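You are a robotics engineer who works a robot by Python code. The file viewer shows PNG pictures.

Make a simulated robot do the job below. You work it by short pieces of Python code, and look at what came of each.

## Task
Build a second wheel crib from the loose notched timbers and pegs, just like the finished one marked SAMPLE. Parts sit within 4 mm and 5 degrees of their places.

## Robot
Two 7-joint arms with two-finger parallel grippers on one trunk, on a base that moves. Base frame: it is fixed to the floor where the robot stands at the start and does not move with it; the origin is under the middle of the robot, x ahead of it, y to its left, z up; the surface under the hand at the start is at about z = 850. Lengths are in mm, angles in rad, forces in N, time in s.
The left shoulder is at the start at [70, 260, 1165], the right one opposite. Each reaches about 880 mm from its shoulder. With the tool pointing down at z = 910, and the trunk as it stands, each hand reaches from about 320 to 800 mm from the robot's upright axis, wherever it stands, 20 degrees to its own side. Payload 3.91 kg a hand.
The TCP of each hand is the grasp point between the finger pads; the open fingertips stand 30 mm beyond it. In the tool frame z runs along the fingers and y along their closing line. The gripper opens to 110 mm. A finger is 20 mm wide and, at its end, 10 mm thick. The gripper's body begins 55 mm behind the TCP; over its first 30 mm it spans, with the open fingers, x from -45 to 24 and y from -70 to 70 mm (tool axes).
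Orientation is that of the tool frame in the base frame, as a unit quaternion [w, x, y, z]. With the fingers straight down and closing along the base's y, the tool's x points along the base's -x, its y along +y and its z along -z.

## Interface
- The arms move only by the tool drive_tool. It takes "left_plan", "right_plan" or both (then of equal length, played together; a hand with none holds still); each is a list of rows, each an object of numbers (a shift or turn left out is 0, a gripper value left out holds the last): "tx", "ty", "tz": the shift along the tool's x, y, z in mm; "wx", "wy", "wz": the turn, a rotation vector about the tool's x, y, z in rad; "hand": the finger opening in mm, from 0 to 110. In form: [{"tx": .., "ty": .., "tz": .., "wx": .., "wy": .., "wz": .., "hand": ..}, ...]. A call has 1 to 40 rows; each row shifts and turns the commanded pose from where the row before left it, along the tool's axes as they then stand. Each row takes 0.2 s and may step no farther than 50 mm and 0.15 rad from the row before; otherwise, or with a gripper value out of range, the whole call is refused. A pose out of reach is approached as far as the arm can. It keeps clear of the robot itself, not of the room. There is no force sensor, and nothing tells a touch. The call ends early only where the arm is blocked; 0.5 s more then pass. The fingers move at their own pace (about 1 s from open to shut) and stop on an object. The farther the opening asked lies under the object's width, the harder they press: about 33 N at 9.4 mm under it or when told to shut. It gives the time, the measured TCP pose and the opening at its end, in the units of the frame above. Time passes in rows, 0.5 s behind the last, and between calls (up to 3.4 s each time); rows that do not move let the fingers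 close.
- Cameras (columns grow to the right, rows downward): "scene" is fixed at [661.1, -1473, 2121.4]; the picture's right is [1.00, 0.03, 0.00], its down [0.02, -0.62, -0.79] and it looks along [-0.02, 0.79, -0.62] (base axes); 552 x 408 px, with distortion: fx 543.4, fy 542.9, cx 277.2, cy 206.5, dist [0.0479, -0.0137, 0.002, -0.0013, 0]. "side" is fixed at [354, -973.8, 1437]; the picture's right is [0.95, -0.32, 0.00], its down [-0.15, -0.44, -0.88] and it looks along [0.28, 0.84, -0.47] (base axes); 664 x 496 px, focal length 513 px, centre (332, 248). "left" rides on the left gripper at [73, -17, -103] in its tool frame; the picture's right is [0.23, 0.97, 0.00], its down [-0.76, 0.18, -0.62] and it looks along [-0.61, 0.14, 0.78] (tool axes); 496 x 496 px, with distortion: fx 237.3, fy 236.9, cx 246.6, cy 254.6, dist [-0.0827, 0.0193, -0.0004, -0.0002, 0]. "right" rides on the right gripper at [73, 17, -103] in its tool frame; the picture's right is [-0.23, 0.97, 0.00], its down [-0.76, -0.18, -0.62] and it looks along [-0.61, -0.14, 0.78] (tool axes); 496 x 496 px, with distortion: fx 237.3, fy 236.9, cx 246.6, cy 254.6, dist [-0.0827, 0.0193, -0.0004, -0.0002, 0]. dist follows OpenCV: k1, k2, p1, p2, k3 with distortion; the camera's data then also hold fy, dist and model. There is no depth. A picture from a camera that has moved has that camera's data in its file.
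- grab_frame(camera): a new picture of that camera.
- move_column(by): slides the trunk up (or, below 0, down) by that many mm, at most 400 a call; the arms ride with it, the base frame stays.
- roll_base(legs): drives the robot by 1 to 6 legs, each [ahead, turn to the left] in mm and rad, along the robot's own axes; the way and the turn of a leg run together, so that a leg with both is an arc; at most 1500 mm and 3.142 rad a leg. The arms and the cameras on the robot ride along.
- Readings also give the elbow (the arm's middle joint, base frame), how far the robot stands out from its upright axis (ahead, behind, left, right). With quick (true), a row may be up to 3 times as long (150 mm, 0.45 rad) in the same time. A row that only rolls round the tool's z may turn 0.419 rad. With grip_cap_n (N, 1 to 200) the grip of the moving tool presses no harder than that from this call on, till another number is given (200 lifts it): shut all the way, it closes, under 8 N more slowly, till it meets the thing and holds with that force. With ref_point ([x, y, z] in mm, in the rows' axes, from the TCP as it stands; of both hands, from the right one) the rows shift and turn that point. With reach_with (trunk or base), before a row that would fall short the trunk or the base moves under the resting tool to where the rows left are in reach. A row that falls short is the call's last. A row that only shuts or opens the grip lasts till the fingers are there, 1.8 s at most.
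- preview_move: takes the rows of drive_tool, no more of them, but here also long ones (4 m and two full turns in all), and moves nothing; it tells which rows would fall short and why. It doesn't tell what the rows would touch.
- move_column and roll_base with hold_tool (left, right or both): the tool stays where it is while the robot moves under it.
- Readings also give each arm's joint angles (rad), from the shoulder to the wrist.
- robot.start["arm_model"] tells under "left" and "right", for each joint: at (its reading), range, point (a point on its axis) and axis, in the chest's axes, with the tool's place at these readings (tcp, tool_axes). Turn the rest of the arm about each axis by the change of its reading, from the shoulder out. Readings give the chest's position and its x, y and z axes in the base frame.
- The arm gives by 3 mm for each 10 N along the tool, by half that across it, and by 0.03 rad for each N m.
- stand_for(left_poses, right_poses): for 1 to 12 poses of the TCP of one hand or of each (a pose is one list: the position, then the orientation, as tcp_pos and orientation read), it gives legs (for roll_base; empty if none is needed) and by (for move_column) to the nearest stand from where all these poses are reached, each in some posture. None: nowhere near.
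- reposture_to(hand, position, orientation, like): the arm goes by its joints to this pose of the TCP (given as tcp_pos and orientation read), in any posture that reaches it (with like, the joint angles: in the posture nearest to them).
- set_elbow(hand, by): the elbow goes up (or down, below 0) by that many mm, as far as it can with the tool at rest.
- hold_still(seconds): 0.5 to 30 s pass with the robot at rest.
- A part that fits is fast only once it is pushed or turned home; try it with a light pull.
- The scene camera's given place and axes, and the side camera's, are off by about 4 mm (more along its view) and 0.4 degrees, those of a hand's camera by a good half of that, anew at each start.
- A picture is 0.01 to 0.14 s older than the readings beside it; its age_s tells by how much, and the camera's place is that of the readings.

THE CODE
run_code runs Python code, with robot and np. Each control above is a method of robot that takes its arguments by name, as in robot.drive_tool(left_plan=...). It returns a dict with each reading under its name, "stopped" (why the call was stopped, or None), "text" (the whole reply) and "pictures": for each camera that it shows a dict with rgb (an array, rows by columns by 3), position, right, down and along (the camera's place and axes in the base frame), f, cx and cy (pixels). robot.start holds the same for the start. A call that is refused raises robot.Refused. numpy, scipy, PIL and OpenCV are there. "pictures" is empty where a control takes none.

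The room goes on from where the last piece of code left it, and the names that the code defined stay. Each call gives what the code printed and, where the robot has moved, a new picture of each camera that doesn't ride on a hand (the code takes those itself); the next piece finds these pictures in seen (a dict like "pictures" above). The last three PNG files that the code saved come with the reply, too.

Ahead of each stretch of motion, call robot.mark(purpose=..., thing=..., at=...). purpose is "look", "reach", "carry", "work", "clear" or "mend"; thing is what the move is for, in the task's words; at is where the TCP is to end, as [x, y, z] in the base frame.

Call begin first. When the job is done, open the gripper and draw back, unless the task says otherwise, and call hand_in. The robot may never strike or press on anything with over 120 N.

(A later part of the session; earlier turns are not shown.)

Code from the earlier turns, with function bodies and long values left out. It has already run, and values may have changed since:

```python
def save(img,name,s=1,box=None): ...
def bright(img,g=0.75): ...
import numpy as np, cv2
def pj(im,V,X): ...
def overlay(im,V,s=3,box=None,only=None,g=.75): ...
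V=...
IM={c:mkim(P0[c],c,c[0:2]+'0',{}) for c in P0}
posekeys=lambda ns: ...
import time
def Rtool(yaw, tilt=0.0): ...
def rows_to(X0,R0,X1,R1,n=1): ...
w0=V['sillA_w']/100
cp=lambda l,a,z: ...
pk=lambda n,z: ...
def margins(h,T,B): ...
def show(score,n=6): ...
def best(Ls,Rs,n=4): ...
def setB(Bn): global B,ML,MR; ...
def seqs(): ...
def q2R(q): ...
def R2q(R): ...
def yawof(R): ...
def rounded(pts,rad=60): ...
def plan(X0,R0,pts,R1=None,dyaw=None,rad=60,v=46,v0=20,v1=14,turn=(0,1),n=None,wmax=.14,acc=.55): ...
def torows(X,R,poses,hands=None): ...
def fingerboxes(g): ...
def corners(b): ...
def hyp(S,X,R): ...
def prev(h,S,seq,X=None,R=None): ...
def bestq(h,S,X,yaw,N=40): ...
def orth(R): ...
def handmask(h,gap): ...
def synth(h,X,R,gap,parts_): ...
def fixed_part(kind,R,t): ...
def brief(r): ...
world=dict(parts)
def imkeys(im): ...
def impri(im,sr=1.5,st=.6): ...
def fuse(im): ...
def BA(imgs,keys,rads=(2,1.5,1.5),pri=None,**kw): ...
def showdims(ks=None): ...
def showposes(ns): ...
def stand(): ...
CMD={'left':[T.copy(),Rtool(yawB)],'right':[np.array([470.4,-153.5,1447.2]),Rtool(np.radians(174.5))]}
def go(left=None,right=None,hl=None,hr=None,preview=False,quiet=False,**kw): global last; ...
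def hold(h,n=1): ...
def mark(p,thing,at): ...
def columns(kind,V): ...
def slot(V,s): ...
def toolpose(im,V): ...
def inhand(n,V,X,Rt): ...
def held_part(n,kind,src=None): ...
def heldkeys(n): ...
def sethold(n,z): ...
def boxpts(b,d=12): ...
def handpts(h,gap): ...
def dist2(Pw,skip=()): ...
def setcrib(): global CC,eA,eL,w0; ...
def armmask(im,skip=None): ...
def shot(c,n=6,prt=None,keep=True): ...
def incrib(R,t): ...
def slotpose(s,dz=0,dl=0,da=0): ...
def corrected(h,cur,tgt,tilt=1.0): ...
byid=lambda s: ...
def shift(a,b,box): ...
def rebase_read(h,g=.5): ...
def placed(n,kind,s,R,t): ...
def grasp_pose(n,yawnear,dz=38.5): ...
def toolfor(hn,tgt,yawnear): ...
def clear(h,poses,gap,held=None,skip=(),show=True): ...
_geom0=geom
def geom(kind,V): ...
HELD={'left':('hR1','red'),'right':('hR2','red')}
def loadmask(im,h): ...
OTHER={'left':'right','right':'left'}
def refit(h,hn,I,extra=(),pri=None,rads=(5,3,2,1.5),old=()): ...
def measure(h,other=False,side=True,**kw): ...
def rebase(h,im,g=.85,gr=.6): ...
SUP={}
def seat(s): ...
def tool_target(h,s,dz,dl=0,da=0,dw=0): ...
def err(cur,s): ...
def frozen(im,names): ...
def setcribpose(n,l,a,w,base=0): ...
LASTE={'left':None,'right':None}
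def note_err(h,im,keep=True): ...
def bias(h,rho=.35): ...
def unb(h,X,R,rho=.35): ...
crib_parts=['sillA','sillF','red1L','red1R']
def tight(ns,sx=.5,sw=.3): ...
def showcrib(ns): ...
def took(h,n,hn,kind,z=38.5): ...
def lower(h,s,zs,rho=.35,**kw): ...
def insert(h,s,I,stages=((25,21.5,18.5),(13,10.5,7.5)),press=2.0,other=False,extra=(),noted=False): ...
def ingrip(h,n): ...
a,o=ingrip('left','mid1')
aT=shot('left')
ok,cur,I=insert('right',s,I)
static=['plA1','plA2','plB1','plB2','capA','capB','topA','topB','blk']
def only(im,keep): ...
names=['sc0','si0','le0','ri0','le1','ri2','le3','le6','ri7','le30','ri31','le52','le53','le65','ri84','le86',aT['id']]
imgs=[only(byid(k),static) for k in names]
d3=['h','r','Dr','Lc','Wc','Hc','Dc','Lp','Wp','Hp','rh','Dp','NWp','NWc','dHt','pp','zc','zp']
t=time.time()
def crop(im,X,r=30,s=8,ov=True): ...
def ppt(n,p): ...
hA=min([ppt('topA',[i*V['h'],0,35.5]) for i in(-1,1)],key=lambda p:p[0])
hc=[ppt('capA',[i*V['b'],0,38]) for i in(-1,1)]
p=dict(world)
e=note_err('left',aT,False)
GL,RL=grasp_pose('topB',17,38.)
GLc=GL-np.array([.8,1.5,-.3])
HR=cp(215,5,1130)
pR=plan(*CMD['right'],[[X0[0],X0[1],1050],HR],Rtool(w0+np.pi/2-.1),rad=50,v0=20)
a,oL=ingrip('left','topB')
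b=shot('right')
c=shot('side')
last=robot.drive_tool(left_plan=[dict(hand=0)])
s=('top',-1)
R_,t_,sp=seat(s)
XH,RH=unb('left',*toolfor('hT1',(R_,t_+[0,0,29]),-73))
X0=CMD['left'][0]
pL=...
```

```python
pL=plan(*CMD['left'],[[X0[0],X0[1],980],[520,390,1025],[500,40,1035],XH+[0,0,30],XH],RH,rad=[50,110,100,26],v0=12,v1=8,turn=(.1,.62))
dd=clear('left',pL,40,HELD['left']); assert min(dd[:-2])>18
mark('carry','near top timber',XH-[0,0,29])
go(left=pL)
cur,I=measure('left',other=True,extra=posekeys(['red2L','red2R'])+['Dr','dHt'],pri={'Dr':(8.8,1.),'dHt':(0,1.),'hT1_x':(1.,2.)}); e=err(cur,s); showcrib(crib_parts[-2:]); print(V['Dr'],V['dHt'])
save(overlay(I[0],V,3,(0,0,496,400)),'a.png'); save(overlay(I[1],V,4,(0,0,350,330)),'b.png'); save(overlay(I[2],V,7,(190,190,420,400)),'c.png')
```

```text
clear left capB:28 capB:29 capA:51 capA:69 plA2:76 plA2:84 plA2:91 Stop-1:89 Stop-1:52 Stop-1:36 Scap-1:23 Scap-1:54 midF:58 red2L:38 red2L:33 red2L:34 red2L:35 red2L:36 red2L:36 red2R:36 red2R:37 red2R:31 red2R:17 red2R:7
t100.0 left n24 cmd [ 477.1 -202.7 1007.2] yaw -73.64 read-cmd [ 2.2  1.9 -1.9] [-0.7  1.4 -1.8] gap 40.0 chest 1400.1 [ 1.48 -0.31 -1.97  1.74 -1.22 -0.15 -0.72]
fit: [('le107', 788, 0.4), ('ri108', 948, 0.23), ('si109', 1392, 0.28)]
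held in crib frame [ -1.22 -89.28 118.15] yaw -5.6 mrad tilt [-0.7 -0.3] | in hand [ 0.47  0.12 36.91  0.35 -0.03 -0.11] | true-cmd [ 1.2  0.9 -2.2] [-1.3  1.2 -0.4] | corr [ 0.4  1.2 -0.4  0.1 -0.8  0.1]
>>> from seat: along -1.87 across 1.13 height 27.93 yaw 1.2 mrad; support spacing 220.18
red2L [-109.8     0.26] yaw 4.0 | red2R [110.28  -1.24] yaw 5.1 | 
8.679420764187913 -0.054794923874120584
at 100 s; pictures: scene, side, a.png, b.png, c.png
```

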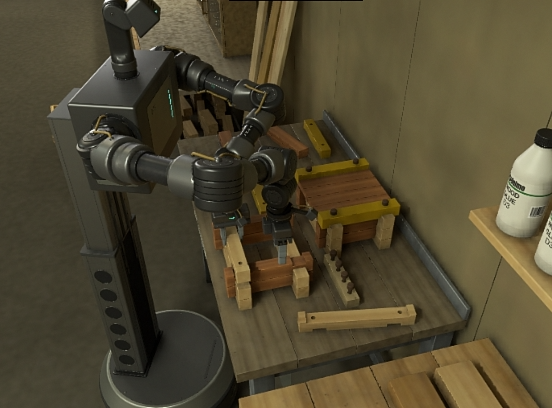

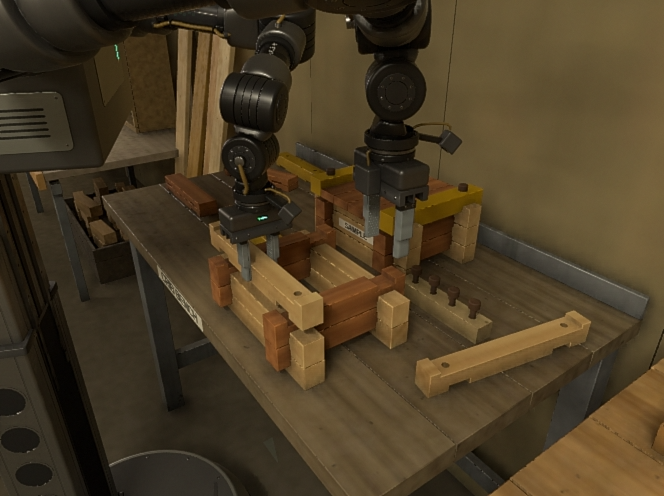

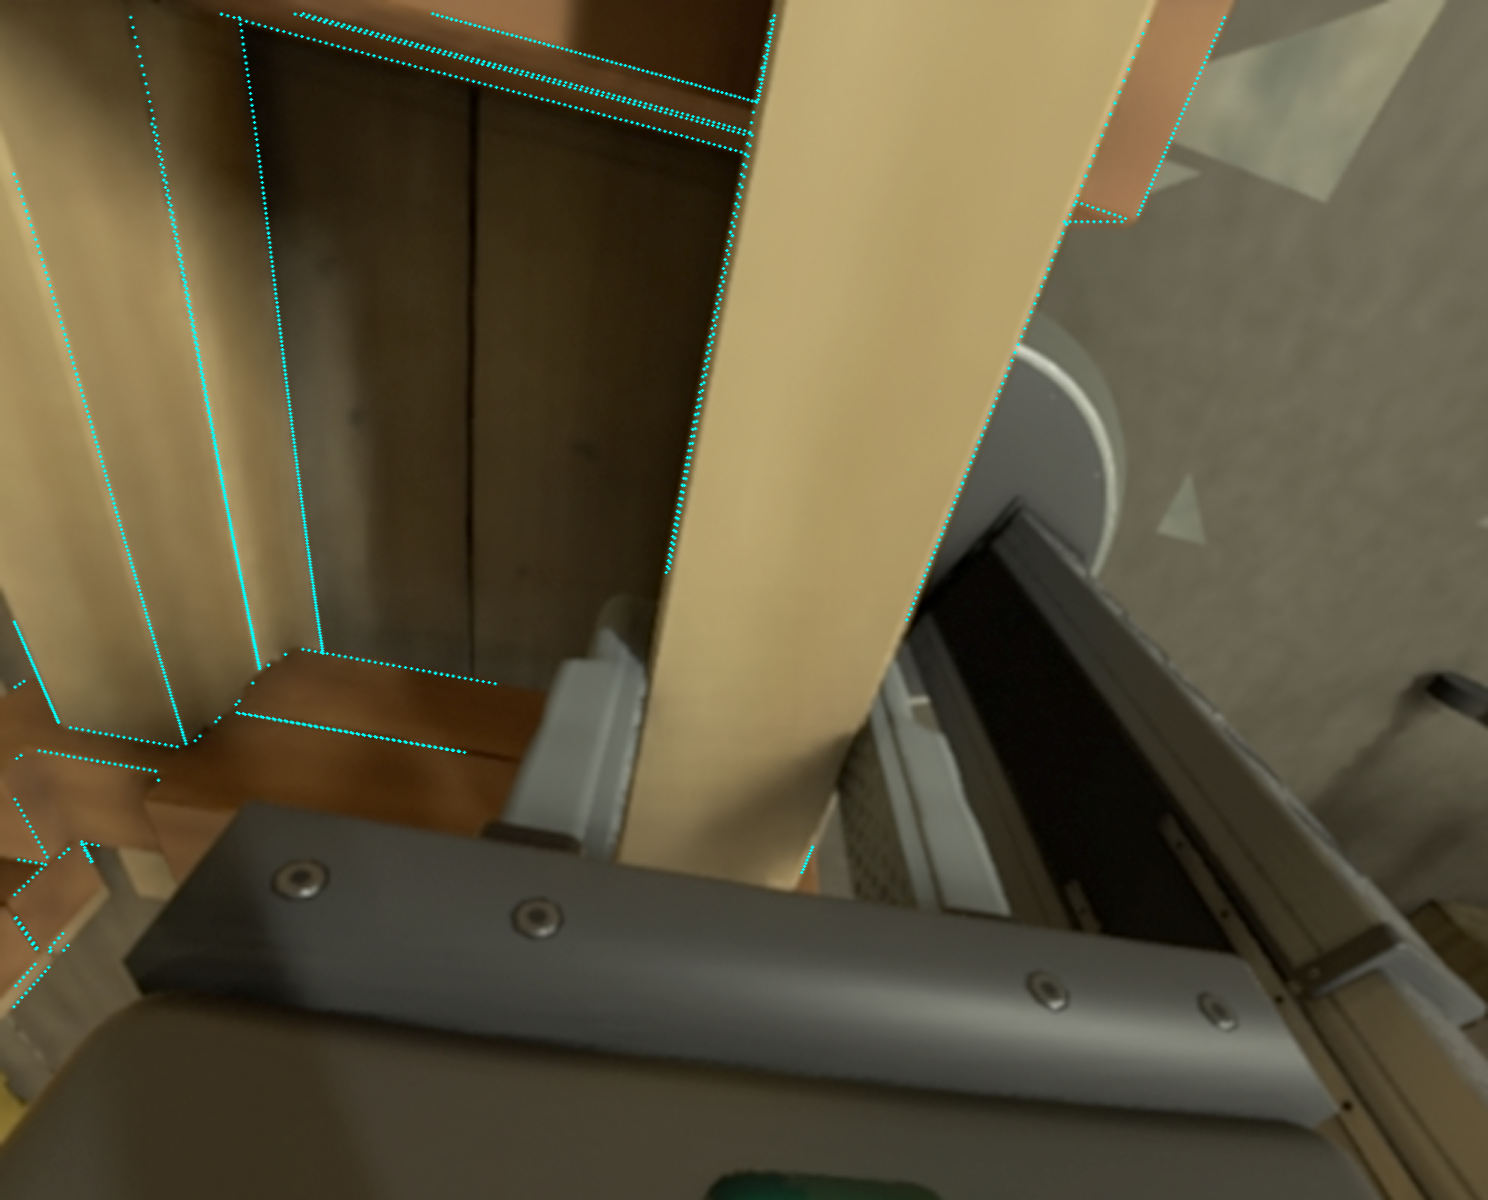

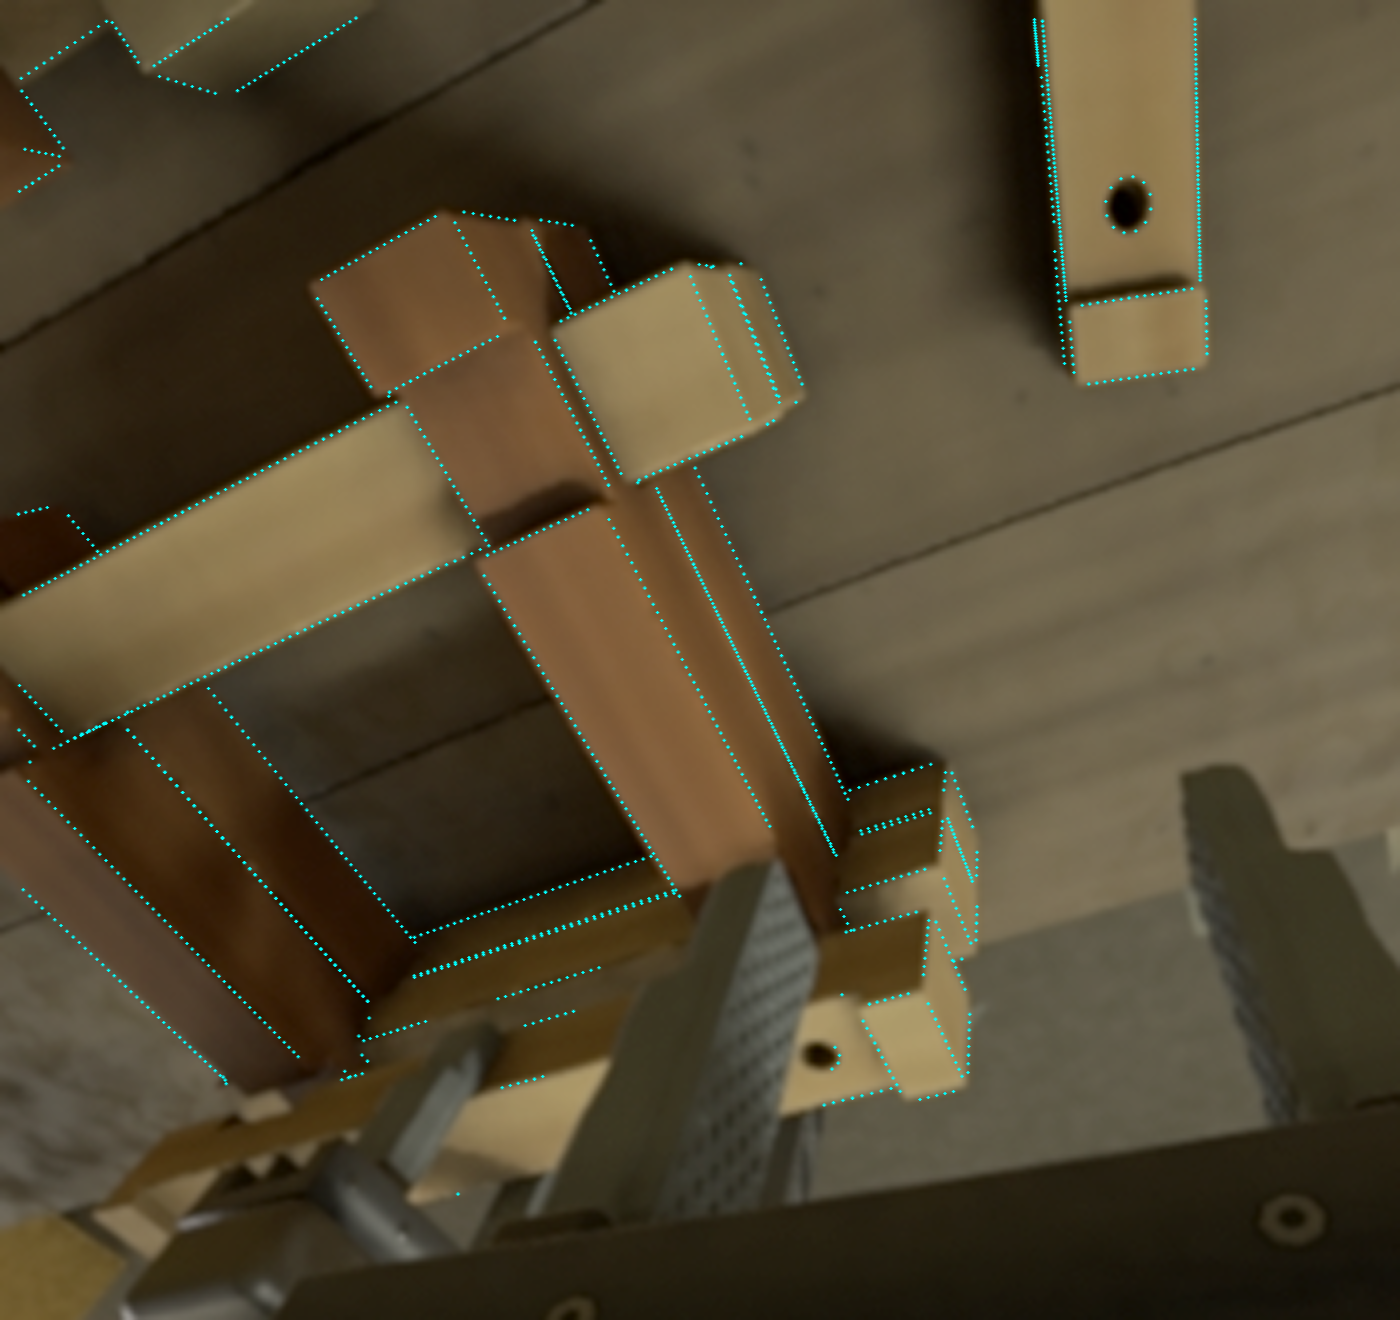

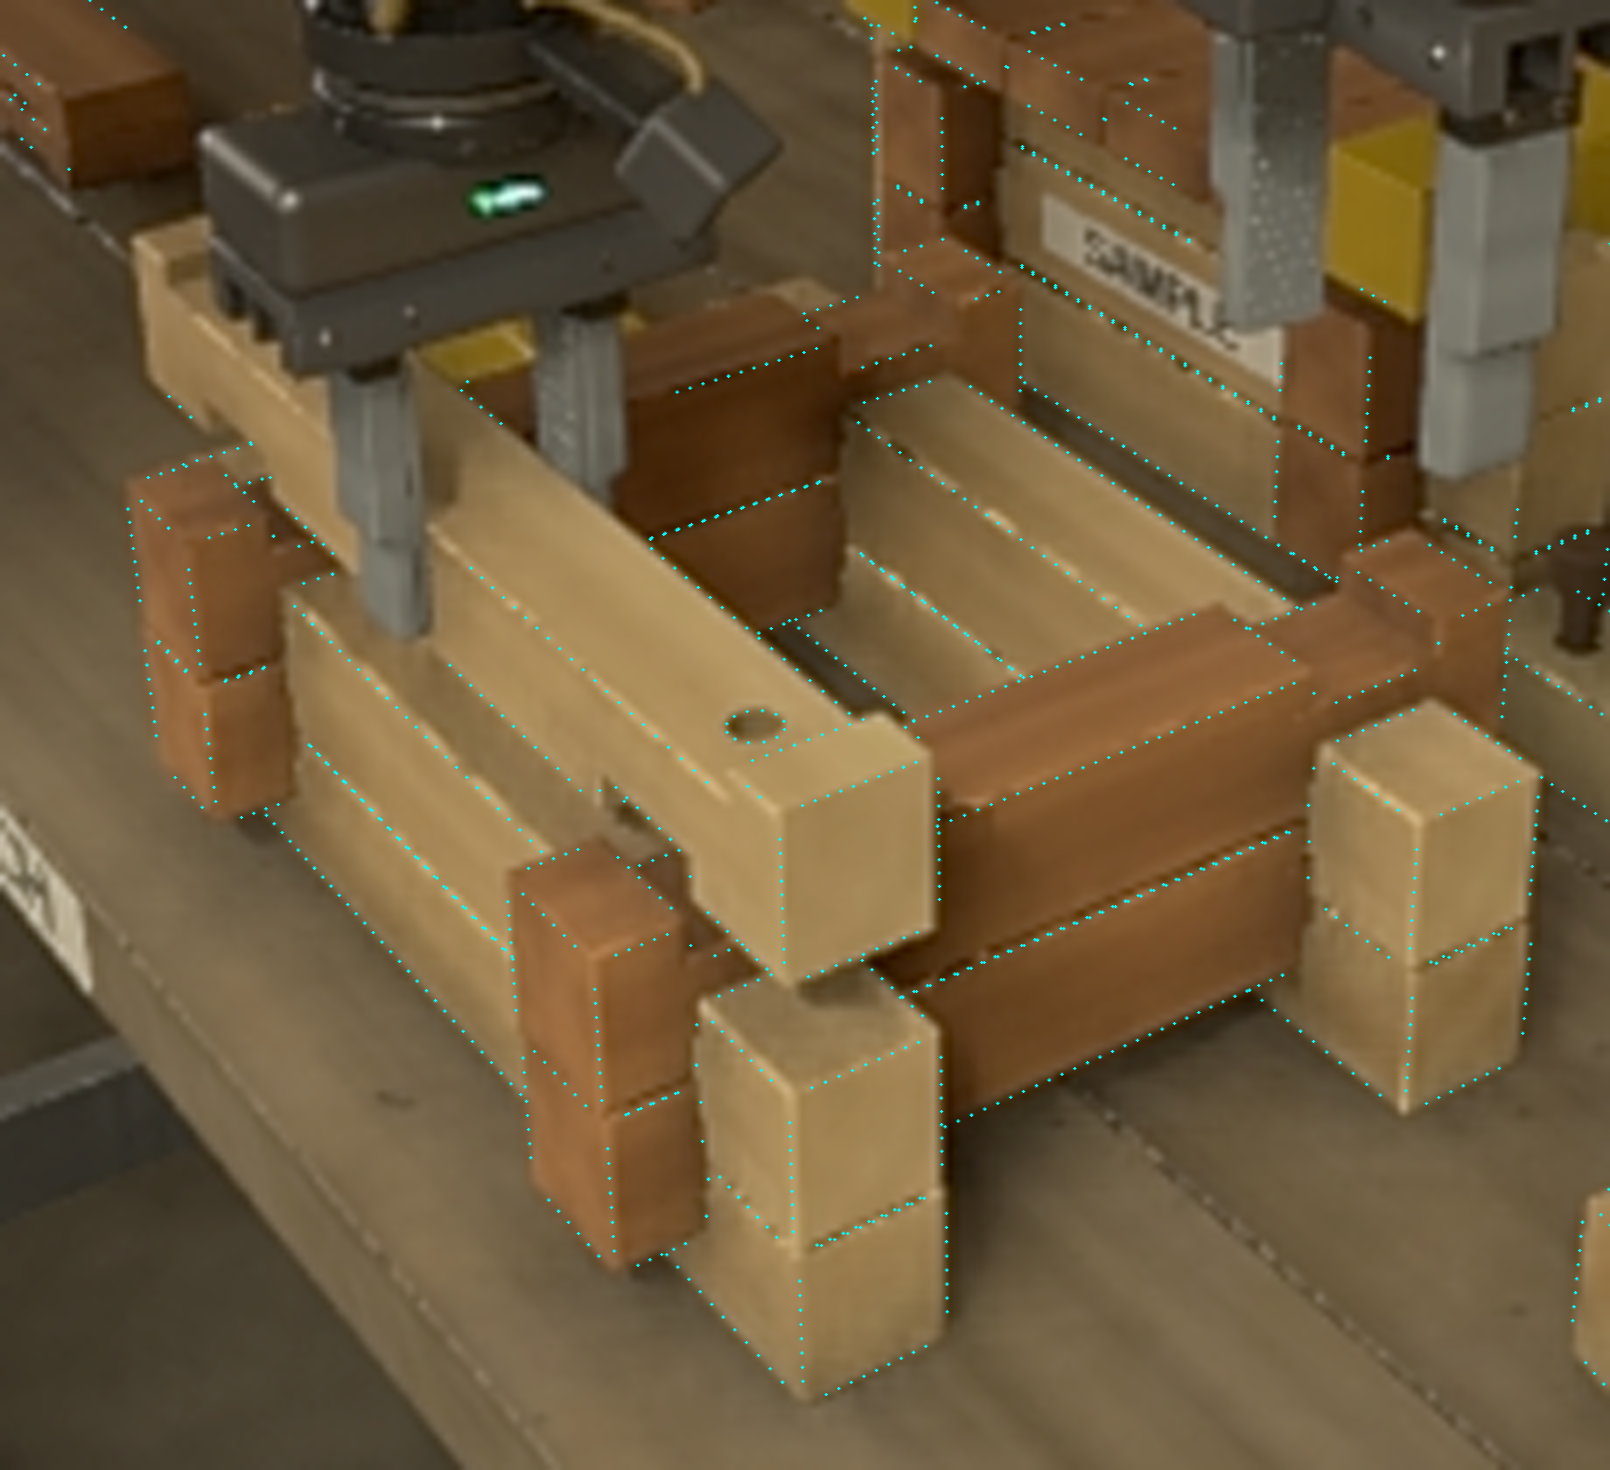

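```python
setcribpose('red2R',109.6,-.96,3.5,np.pi/2); setcribpose('red2L',-109.8,0,4.1,np.pi/2)
imgs=[byid('ri105'),byid('si106')]+I+[only(byid('le92'),crib_parts),only(byid('ri101'),crib_parts),only(byid('le53'),[]),only(byid('le6'),[]),only(byid('si0'),[])]
pri=tight(crib_parts,.5,.25); pri.update({'hT1_y':(0,.15),'hT1_a':(0,2.),'hT1_c':(0,1.),'hT1_b':(0,3.),'hT1_z':(37.5,1.),'hT1_x':(1.,2.),'H':(44.4,.5),'D':(10.9,.3),'Dr':(8.8,.5),'zt':(849.9,.5)})
sd=BA(imgs,posekeys(crib_parts)+heldkeys('hT1')+['H','D','Dr','zt','dHt'],pri=pri,rads=(3,2,1.5,1.5)); showdims(['H','D','Dr','zt','dHt']); showcrib(crib_parts)
cur=refit('left','hT1',I,rads=(2,1.5)); e=err(cur,s)
save(overlay(I[0],V,5,(0,0,330,300)),'a.png')
```

```text
fit: [('ri105', 1001, 0.21), ('si106', 1590, 0.23), ('le107', 740, 0.17), ('ri108', 938, 0.24), ('si109', 1387, 0.26), ('le92', 676, 0.17), ('ri101', 620, 0.17), ('le53', 1052, 0.23), ('le6', 713, 0.19), ('si0', 2036, 0.23)]
H 44.4(0.1) D 10.9(0.0) Dr 9.1(0.1) zt 850.1(0.1) dHt 0.2(0.2)
sillA [ -0.06 -89.64] yaw -0.1 | sillF [-0.07 90.97] yaw 1.7 | red1L [-110.53    0.14] yaw 3.1 | red1R [109.19   0.26] yaw 2.0 | midF [-0.38 89.52] yaw -3.8 | midN [ -0.06 -90.5 ] yaw -3.6 | red2L [-109.62    0.5 ] yaw 4.4 | red2R [109.84  -1.04] yaw 4.9 | 
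fit: [('le107', 741, 0.17), ('ri108', 942, 0.24), ('si109', 1388, 0.26)]
held in crib frame [ -1.25 -88.99 118.16] yaw -6.5 mrad tilt [-0.4 -1.1] | in hand [ 0.95  0.18 36.68  0.17 -0.06  0.12] | true-cmd [ 1.4  1.5 -2.2] [-0.9  0.4 -1.1] | corr [ 0.5  0.1 -0.4 -0.2 -0.4  0.4]
>>> from seat: along -1.78 across 1.20 height 28.03 yaw 0.5 mrad; support spacing 219.52
at 100 s; pictures: a.png
```

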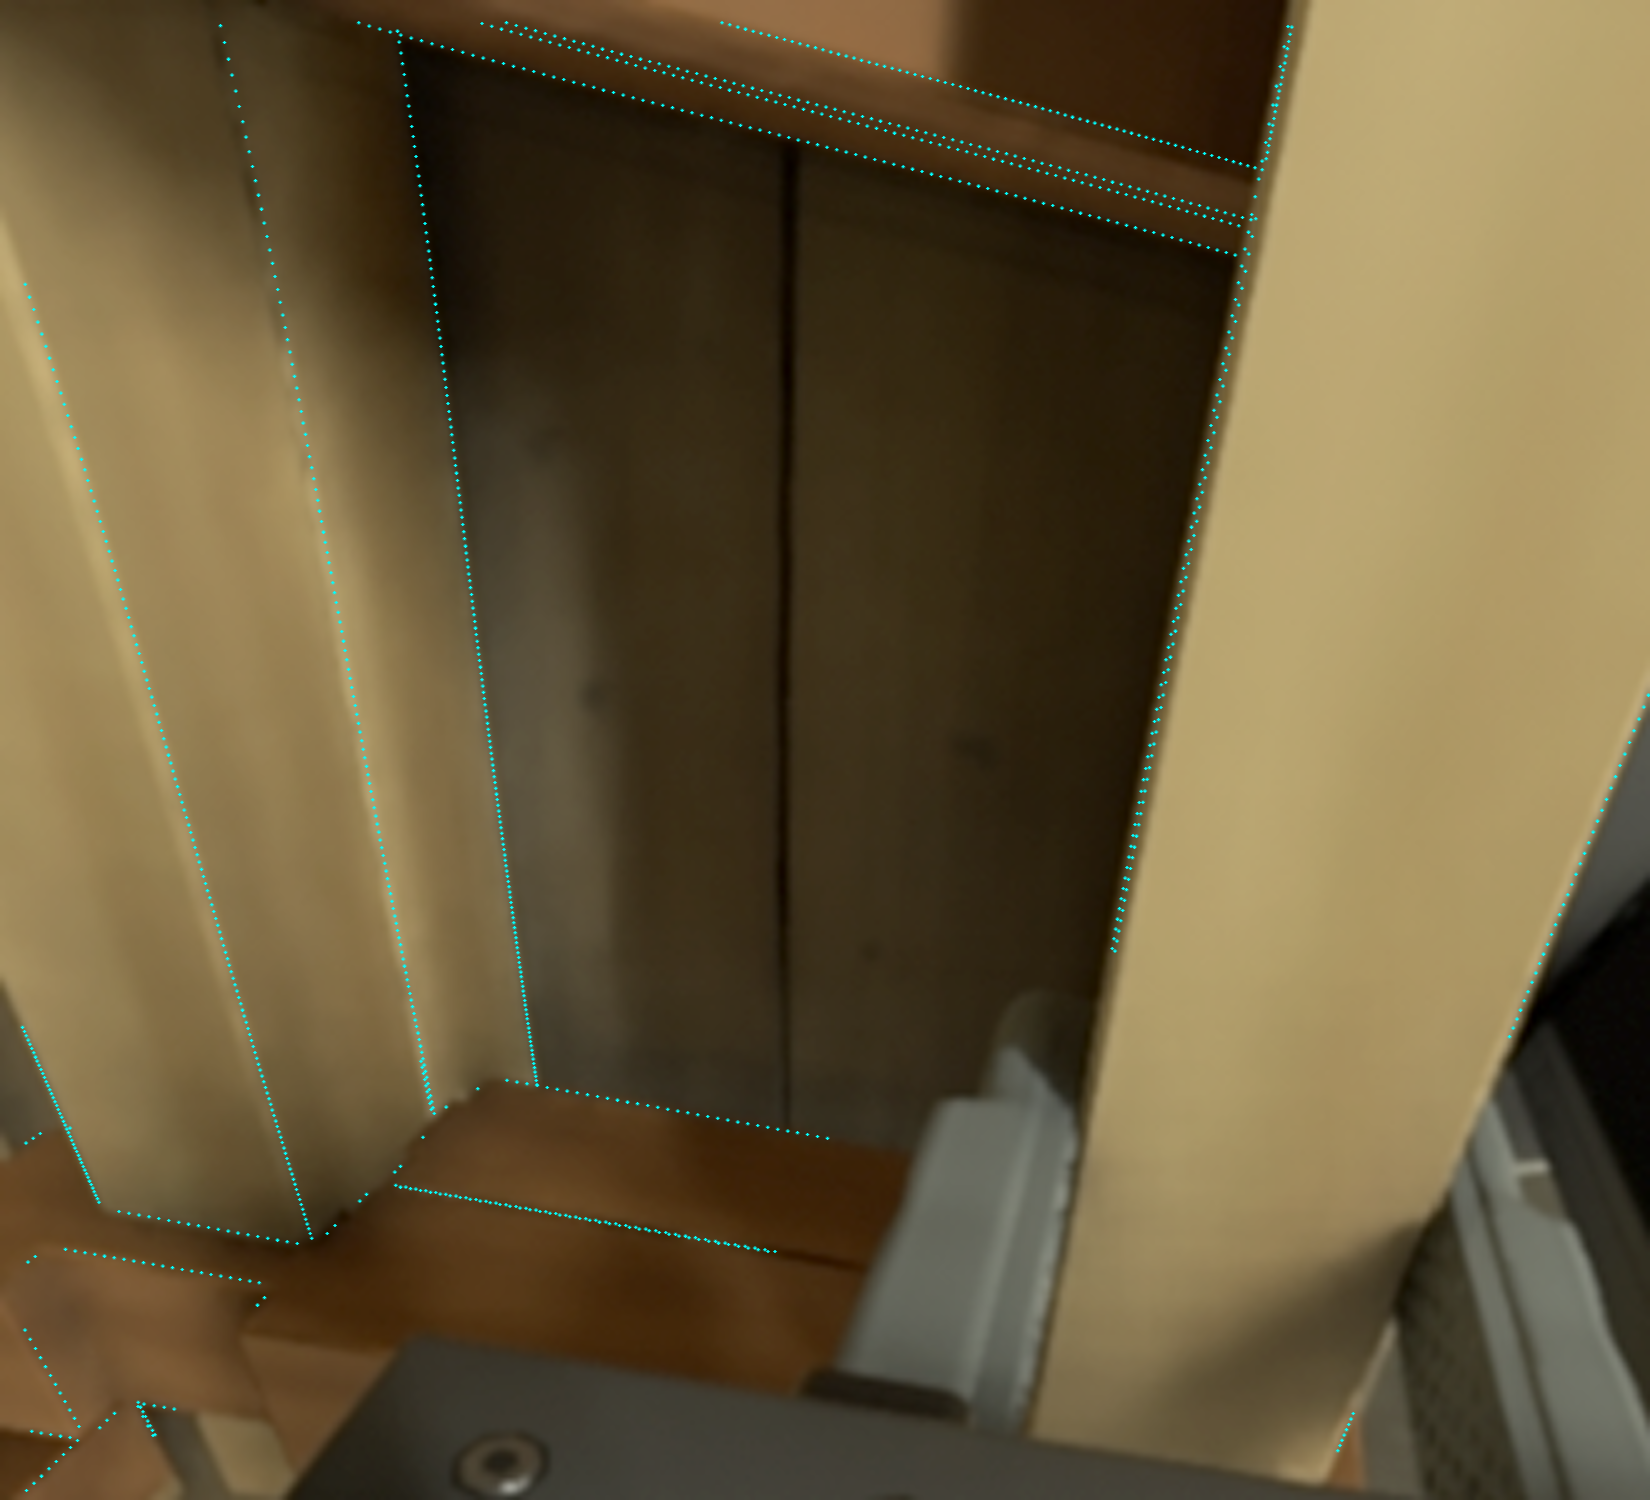

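```python
KNOWN={}
def measure(h,other=False,side=True,pri=None,**kw):
    hn,kind=HELD[h]; a=shot(h); a['parts'][hn]=held_part(hn,kind); I=[a]
    for c in ([OTHER[h]] if other else [])+(['side'] if side else []):
        b=shot(c); b['parts'][hn]=held_part(hn,kind,a); b['dep']=(a['id'],); I.append(b)
    for im in I: loadmask(im,OTHER[h])
    pr=dict(KNOWN.get(hn,{})); pr.update(pri or {})
    return refit(h,hn,I,pri=pr,**kw),I
def know(hn): KNOWN[hn]={hn+'_x':(V[hn+'_x'],.35),hn+'_z':(V[hn+'_z'],.4)}
know('hT1')
ok,cur,I=insert('left',s,I,other=True); print(ok)
save(overlay(I[-1],V,7,(190,190,420,400)),'b.png')
```

```text
t101.0 left n3 cmd [ 477.2 -204.   996.4] yaw -73.74 read-cmd [ 1.3 -0.  -0.3] [-2.  -0.5 -0.1] gap 40.0 chest 1400.2 [ 1.46 -0.31 -1.98  1.72 -1.21 -0.16 -0.74]
fit: [('le110', 694, 0.19), ('ri111', 945, 0.26), ('si112', 1361, 0.25)]
held in crib frame [  0.77 -89.79 108.93] yaw -6.7 mrad tilt [-1.3 -0.1] | in hand [ 0.92  0.1  36.42  0.13 -0.11  0.08] | true-cmd [ 1.   0.5 -0.9] [-2.2  0.7  0.5] | corr [ 0.3  0.4 -0.2  0.1  0.6  0.9]
>>> from seat: along 0.24 across 0.40 height 18.79 yaw 0.3 mrad; support spacing 219.52
t102.5 left n3 cmd [ 477.2 -203.8  984.6] yaw -73.77 read-cmd [-0.6  0.5  1.2] [-1.2  1.5  2.1] gap 40.0 chest 1400.1 [ 1.44 -0.32 -2.    1.7  -1.2  -0.17 -0.75]
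fit: [('le113', 731, 0.23), ('ri114', 940, 0.24), ('si115', 1337, 0.24)]
held in crib frame [  0.75 -90.91  98.73] yaw -5.3 mrad tilt [ 1.2 -1.3] | in hand [ 1.02  0.1  36.43  0.11 -1.33  0.03] | true-cmd [-0.1  0.   0.7] [-1.   0.4  2.4] | corr [ 1.7 -0.9 -0.4 -0.6  0.   0.4]
>>> from seat: along 0.22 across -0.72 height 8.60 yaw 1.8 mrad; support spacing 219.52
t103.3 left n2 cmd [ 477.5 -203.5  974.6] yaw -73.80 read-cmd [-0.2  0.1  5. ] [-1.7 -0.4  2.7] gap 40.0 chest 1400.9 [ 1.42 -0.32 -2.01  1.68 -1.19 -0.18 -0.76]
fit: [('le116', 753, 0.26), ('ri117', 920, 0.23), ('si118', 1327, 0.23)]
held in crib frame [  0.03 -90.91  92.9 ] yaw -5.0 mrad tilt [-0.5 -1. ] | in hand [ 1.02 -0.01 36.26 -0.37 -0.89 -0.12] | true-cmd [-0.7  0.5  4.7] [-1.5 -0.5  3.1] | corr [ 1.6 -0.6 -0.2 -0.4  0.1  0.9]
>>> from seat: along -0.50 across -0.72 height 2.76 yaw 2.0 mrad; support spacing 219.52
False
at 103 s; pictures: scene, side, b.png
```

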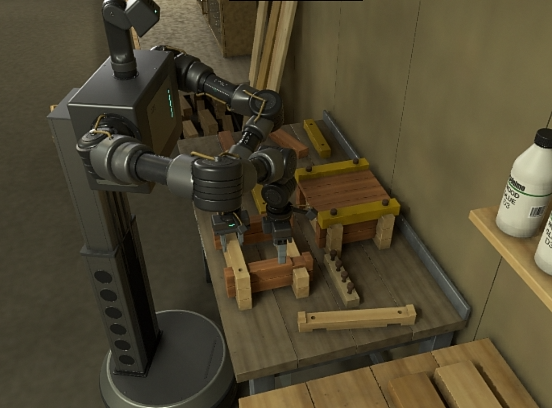

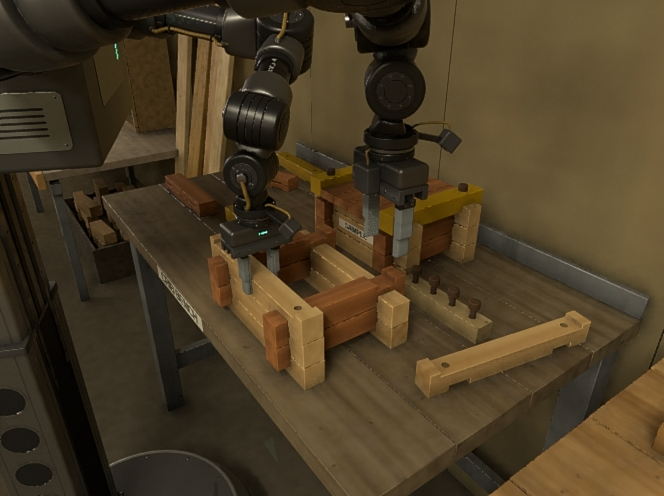

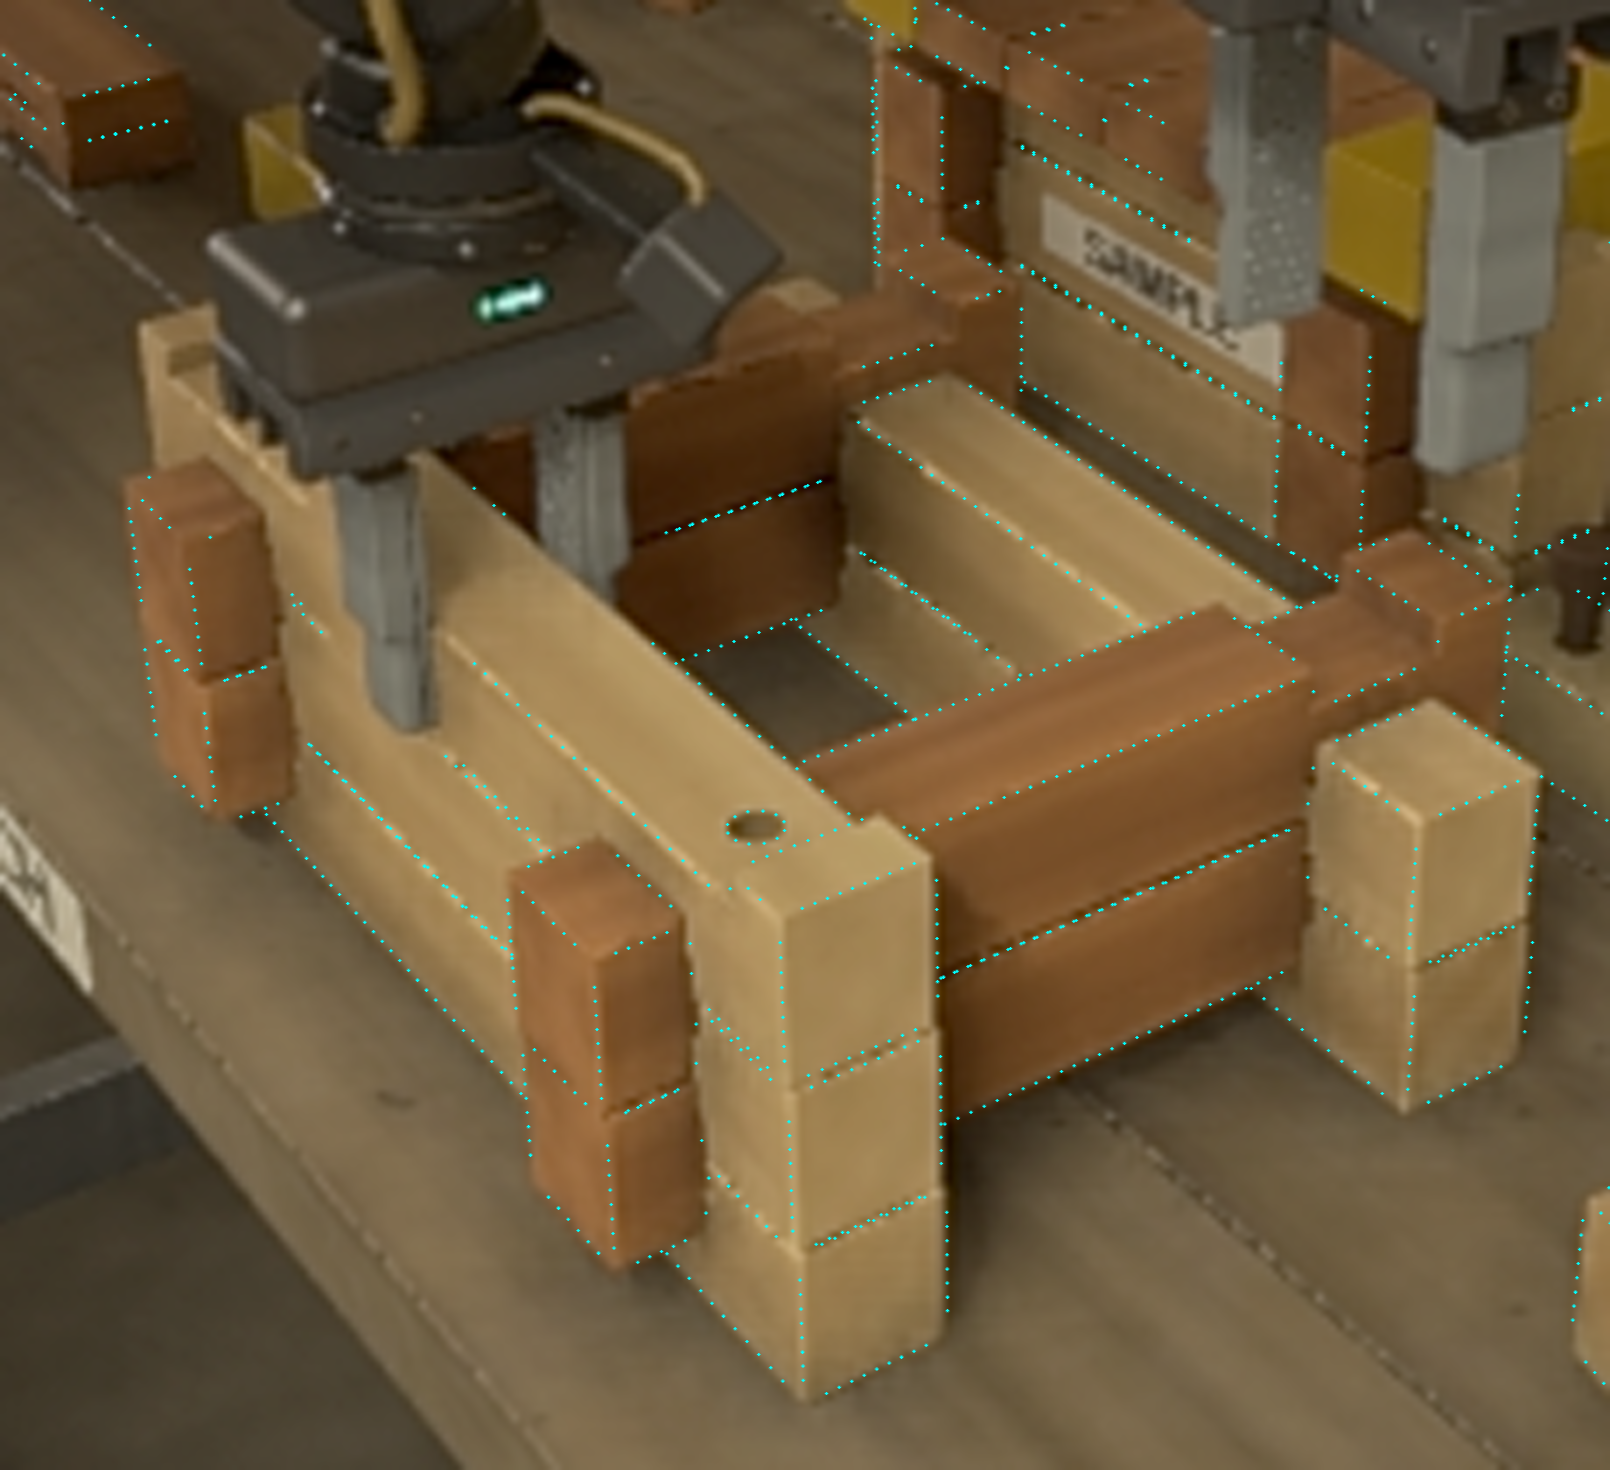

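```python
import inspect
si=shot('side',n=10,keep=False); sc=shot('scene',n=10,keep=False); le=shot('left',keep=False); ri=shot('right',keep=False)
print(si.keys())
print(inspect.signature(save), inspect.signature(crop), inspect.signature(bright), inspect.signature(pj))
print(pj(si,V,np.array([[564,-178,950.],[845,49,950]])) if True else '')
```

```text
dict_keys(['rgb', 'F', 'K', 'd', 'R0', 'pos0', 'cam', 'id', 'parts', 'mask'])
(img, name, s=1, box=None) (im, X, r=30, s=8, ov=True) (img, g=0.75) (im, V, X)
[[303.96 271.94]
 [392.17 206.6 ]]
at 103 s; pictures: none, as the robot has not moved
```

```python
save(bright(si['rgb']),'a.png',5,(220,130,470,330))
save(bright(sc['rgb']),'b.png',6,(160,110,380,290))
save(bright(le['rgb']),'c.png',2)
```

```text
at 103 s; pictures: a.png, b.png, c.png
```

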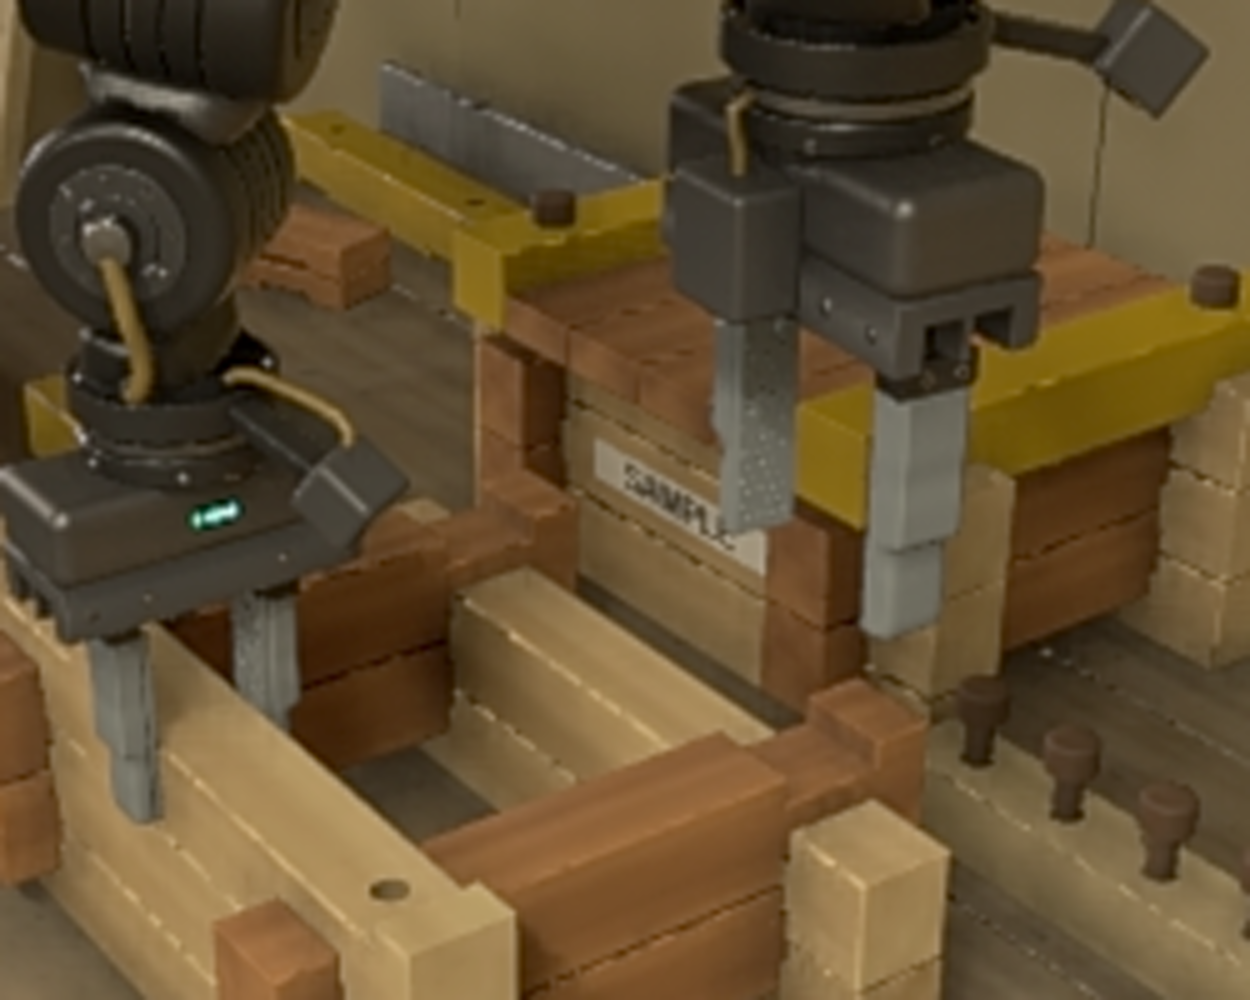

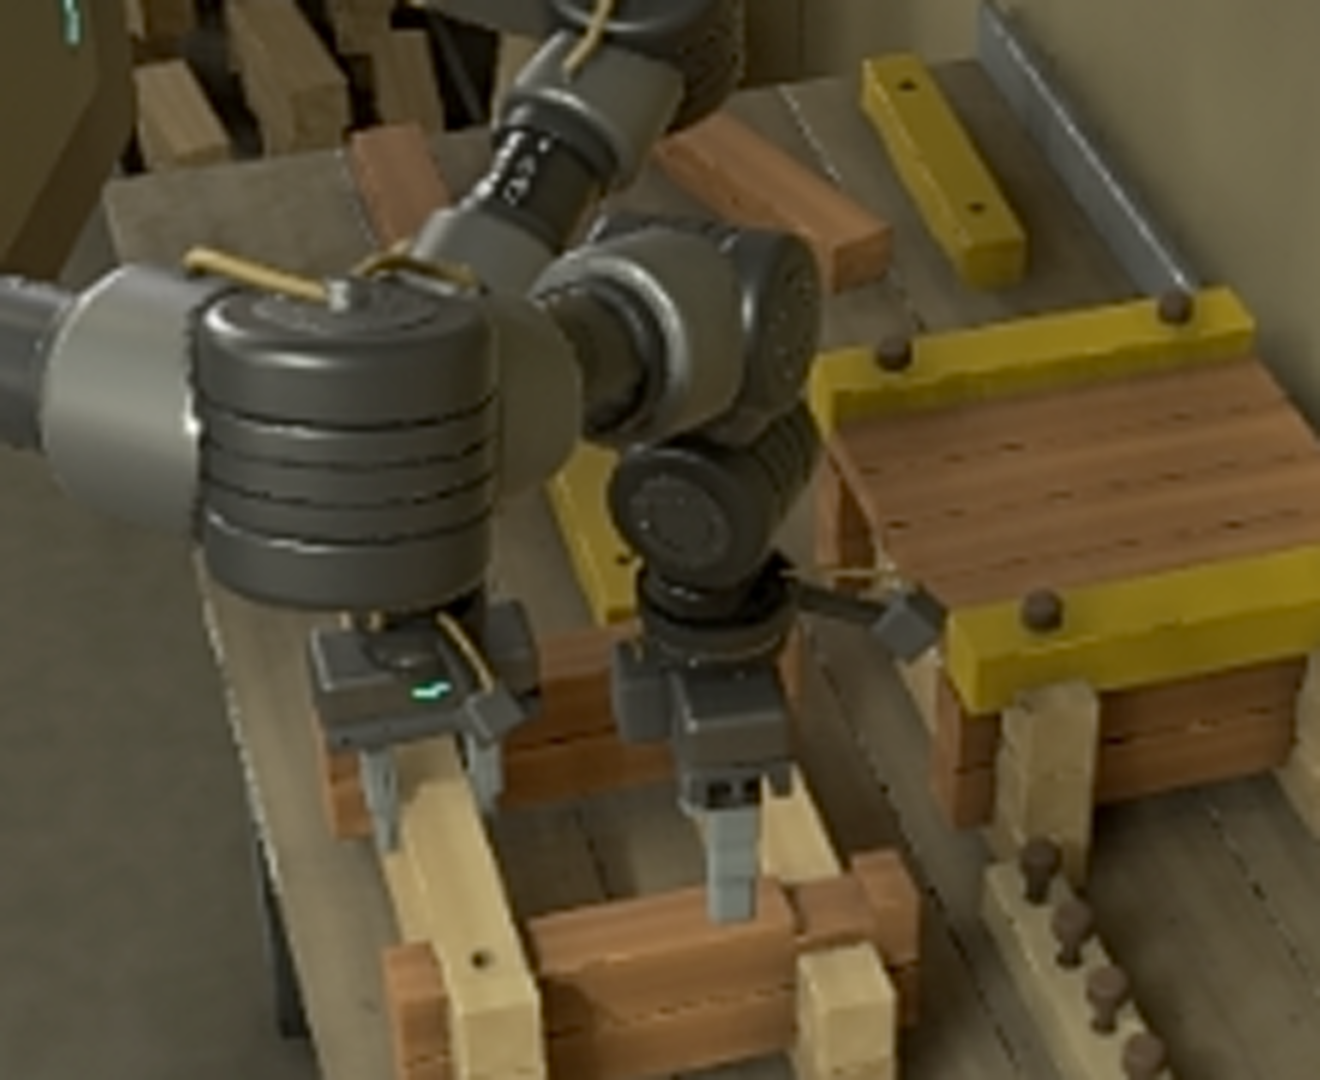

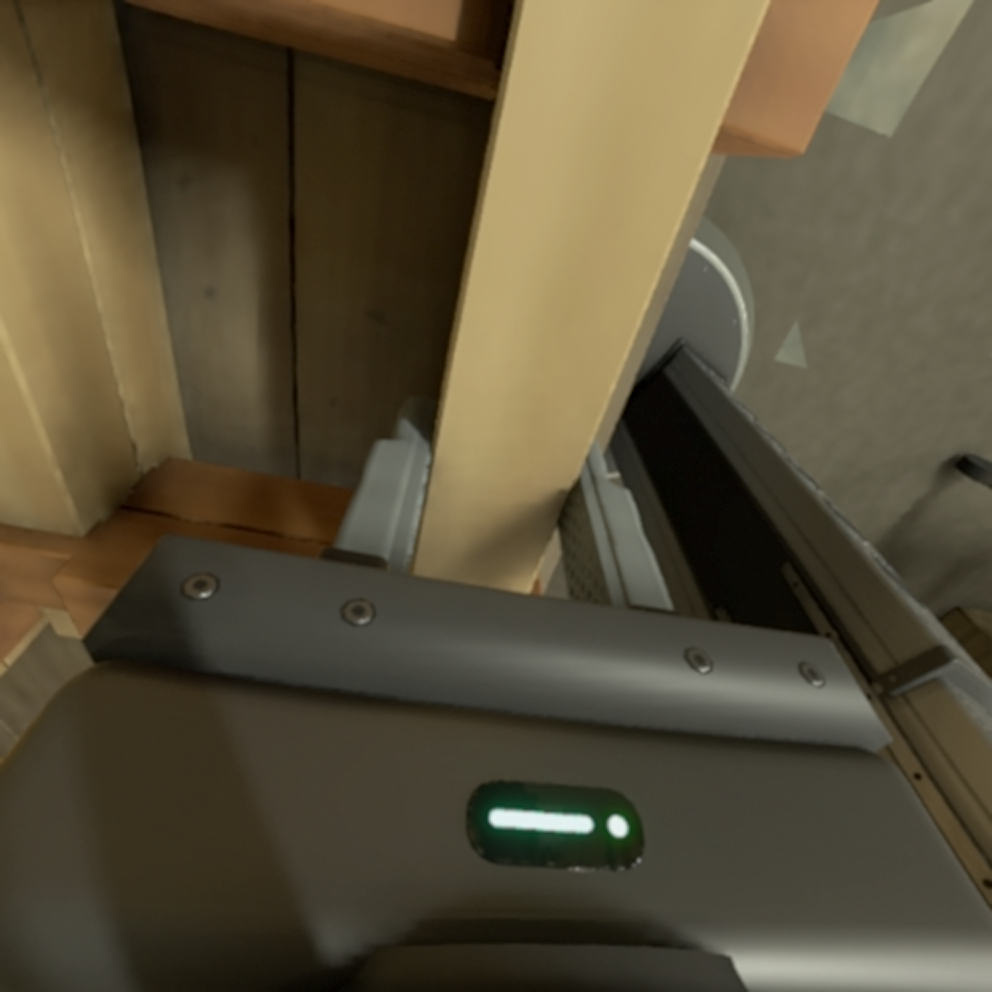

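```python
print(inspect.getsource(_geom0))
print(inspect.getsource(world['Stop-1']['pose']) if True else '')
hn,kind=HELD['left']
le['parts'][hn]=held_part(hn,kind)
si['parts'][hn]=held_part(hn,kind,I[0])
o=overlay(si,V,10,(255,280,345,400)); print(type(o))
```

```text
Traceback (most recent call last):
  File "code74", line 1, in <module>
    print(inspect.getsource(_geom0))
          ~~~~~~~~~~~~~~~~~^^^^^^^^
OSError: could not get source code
at 103 s; pictures: none, as the robot has not moved
```

```python
for k in ['top','cap','plank']:
    print(k, [np.round(np.array(b),1).tolist() for b in geom(k,V)[2]])
hn,kind=HELD['left']
si['parts'][hn]=held_part(hn,kind,I[0])
o=overlay(si,V,10,(255,280,345,400)); print(type(o))
try: o.save('a.png')
except Exception as e: save(o,'a.png')
save(bright(si['rgb']),'b.png',10,(255,280,345,400))
save(bright(si['rgb']),'c.png',12,(370,195,470,280))
```

```text
top [[[-170.0, -19.9, 0.0], [-149.6, 19.9, 44.5]], [[-149.6, -19.9, 0.0], [-130.4, 19.9, 35.2]], [[-130.4, -19.9, 10.8], [-89.5, 19.9, 35.2]], [[-89.5, -19.9, 0.0], [89.5, 19.9, 35.2]], [[89.5, -19.9, 10.8], [130.4, 19.9, 35.2]], [[130.4, -19.9, 0.0], [149.6, 19.9, 35.2]], [[149.6, -19.9, 0.0], [170.0, 19.9, 44.5]]]
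cap [[[-135.2, -22.1, 0.0], [-111.0, 22.1, 38.0]], [[-111.0, -22.1, 5.4], [-68.9, 22.1, 38.0]], [[-68.9, -22.1, 0.0], [68.9, 22.1, 38.0]], [[68.9, -22.1, 5.4], [111.0, 22.1, 38.0]], [[111.0, -22.1, 0.0], [135.2, 22.1, 38.0]]]
plank [[[-134.9, -25.9, 0.0], [-113.7, 25.9, 19.0]], [[-113.7, -25.9, 4.4], [-66.1, 25.9, 19.0]], [[-66.1, -25.9, 0.0], [66.1, 25.9, 19.0]], [[66.1, -25.9, 4.4], [113.7, 25.9, 19.0]], [[113.7, -25.9, 0.0], [134.9, 25.9, 19.0]]]
<class 'numpy.ndarray'>
at 103 s; pictures: a.png, b.png, c.png
```

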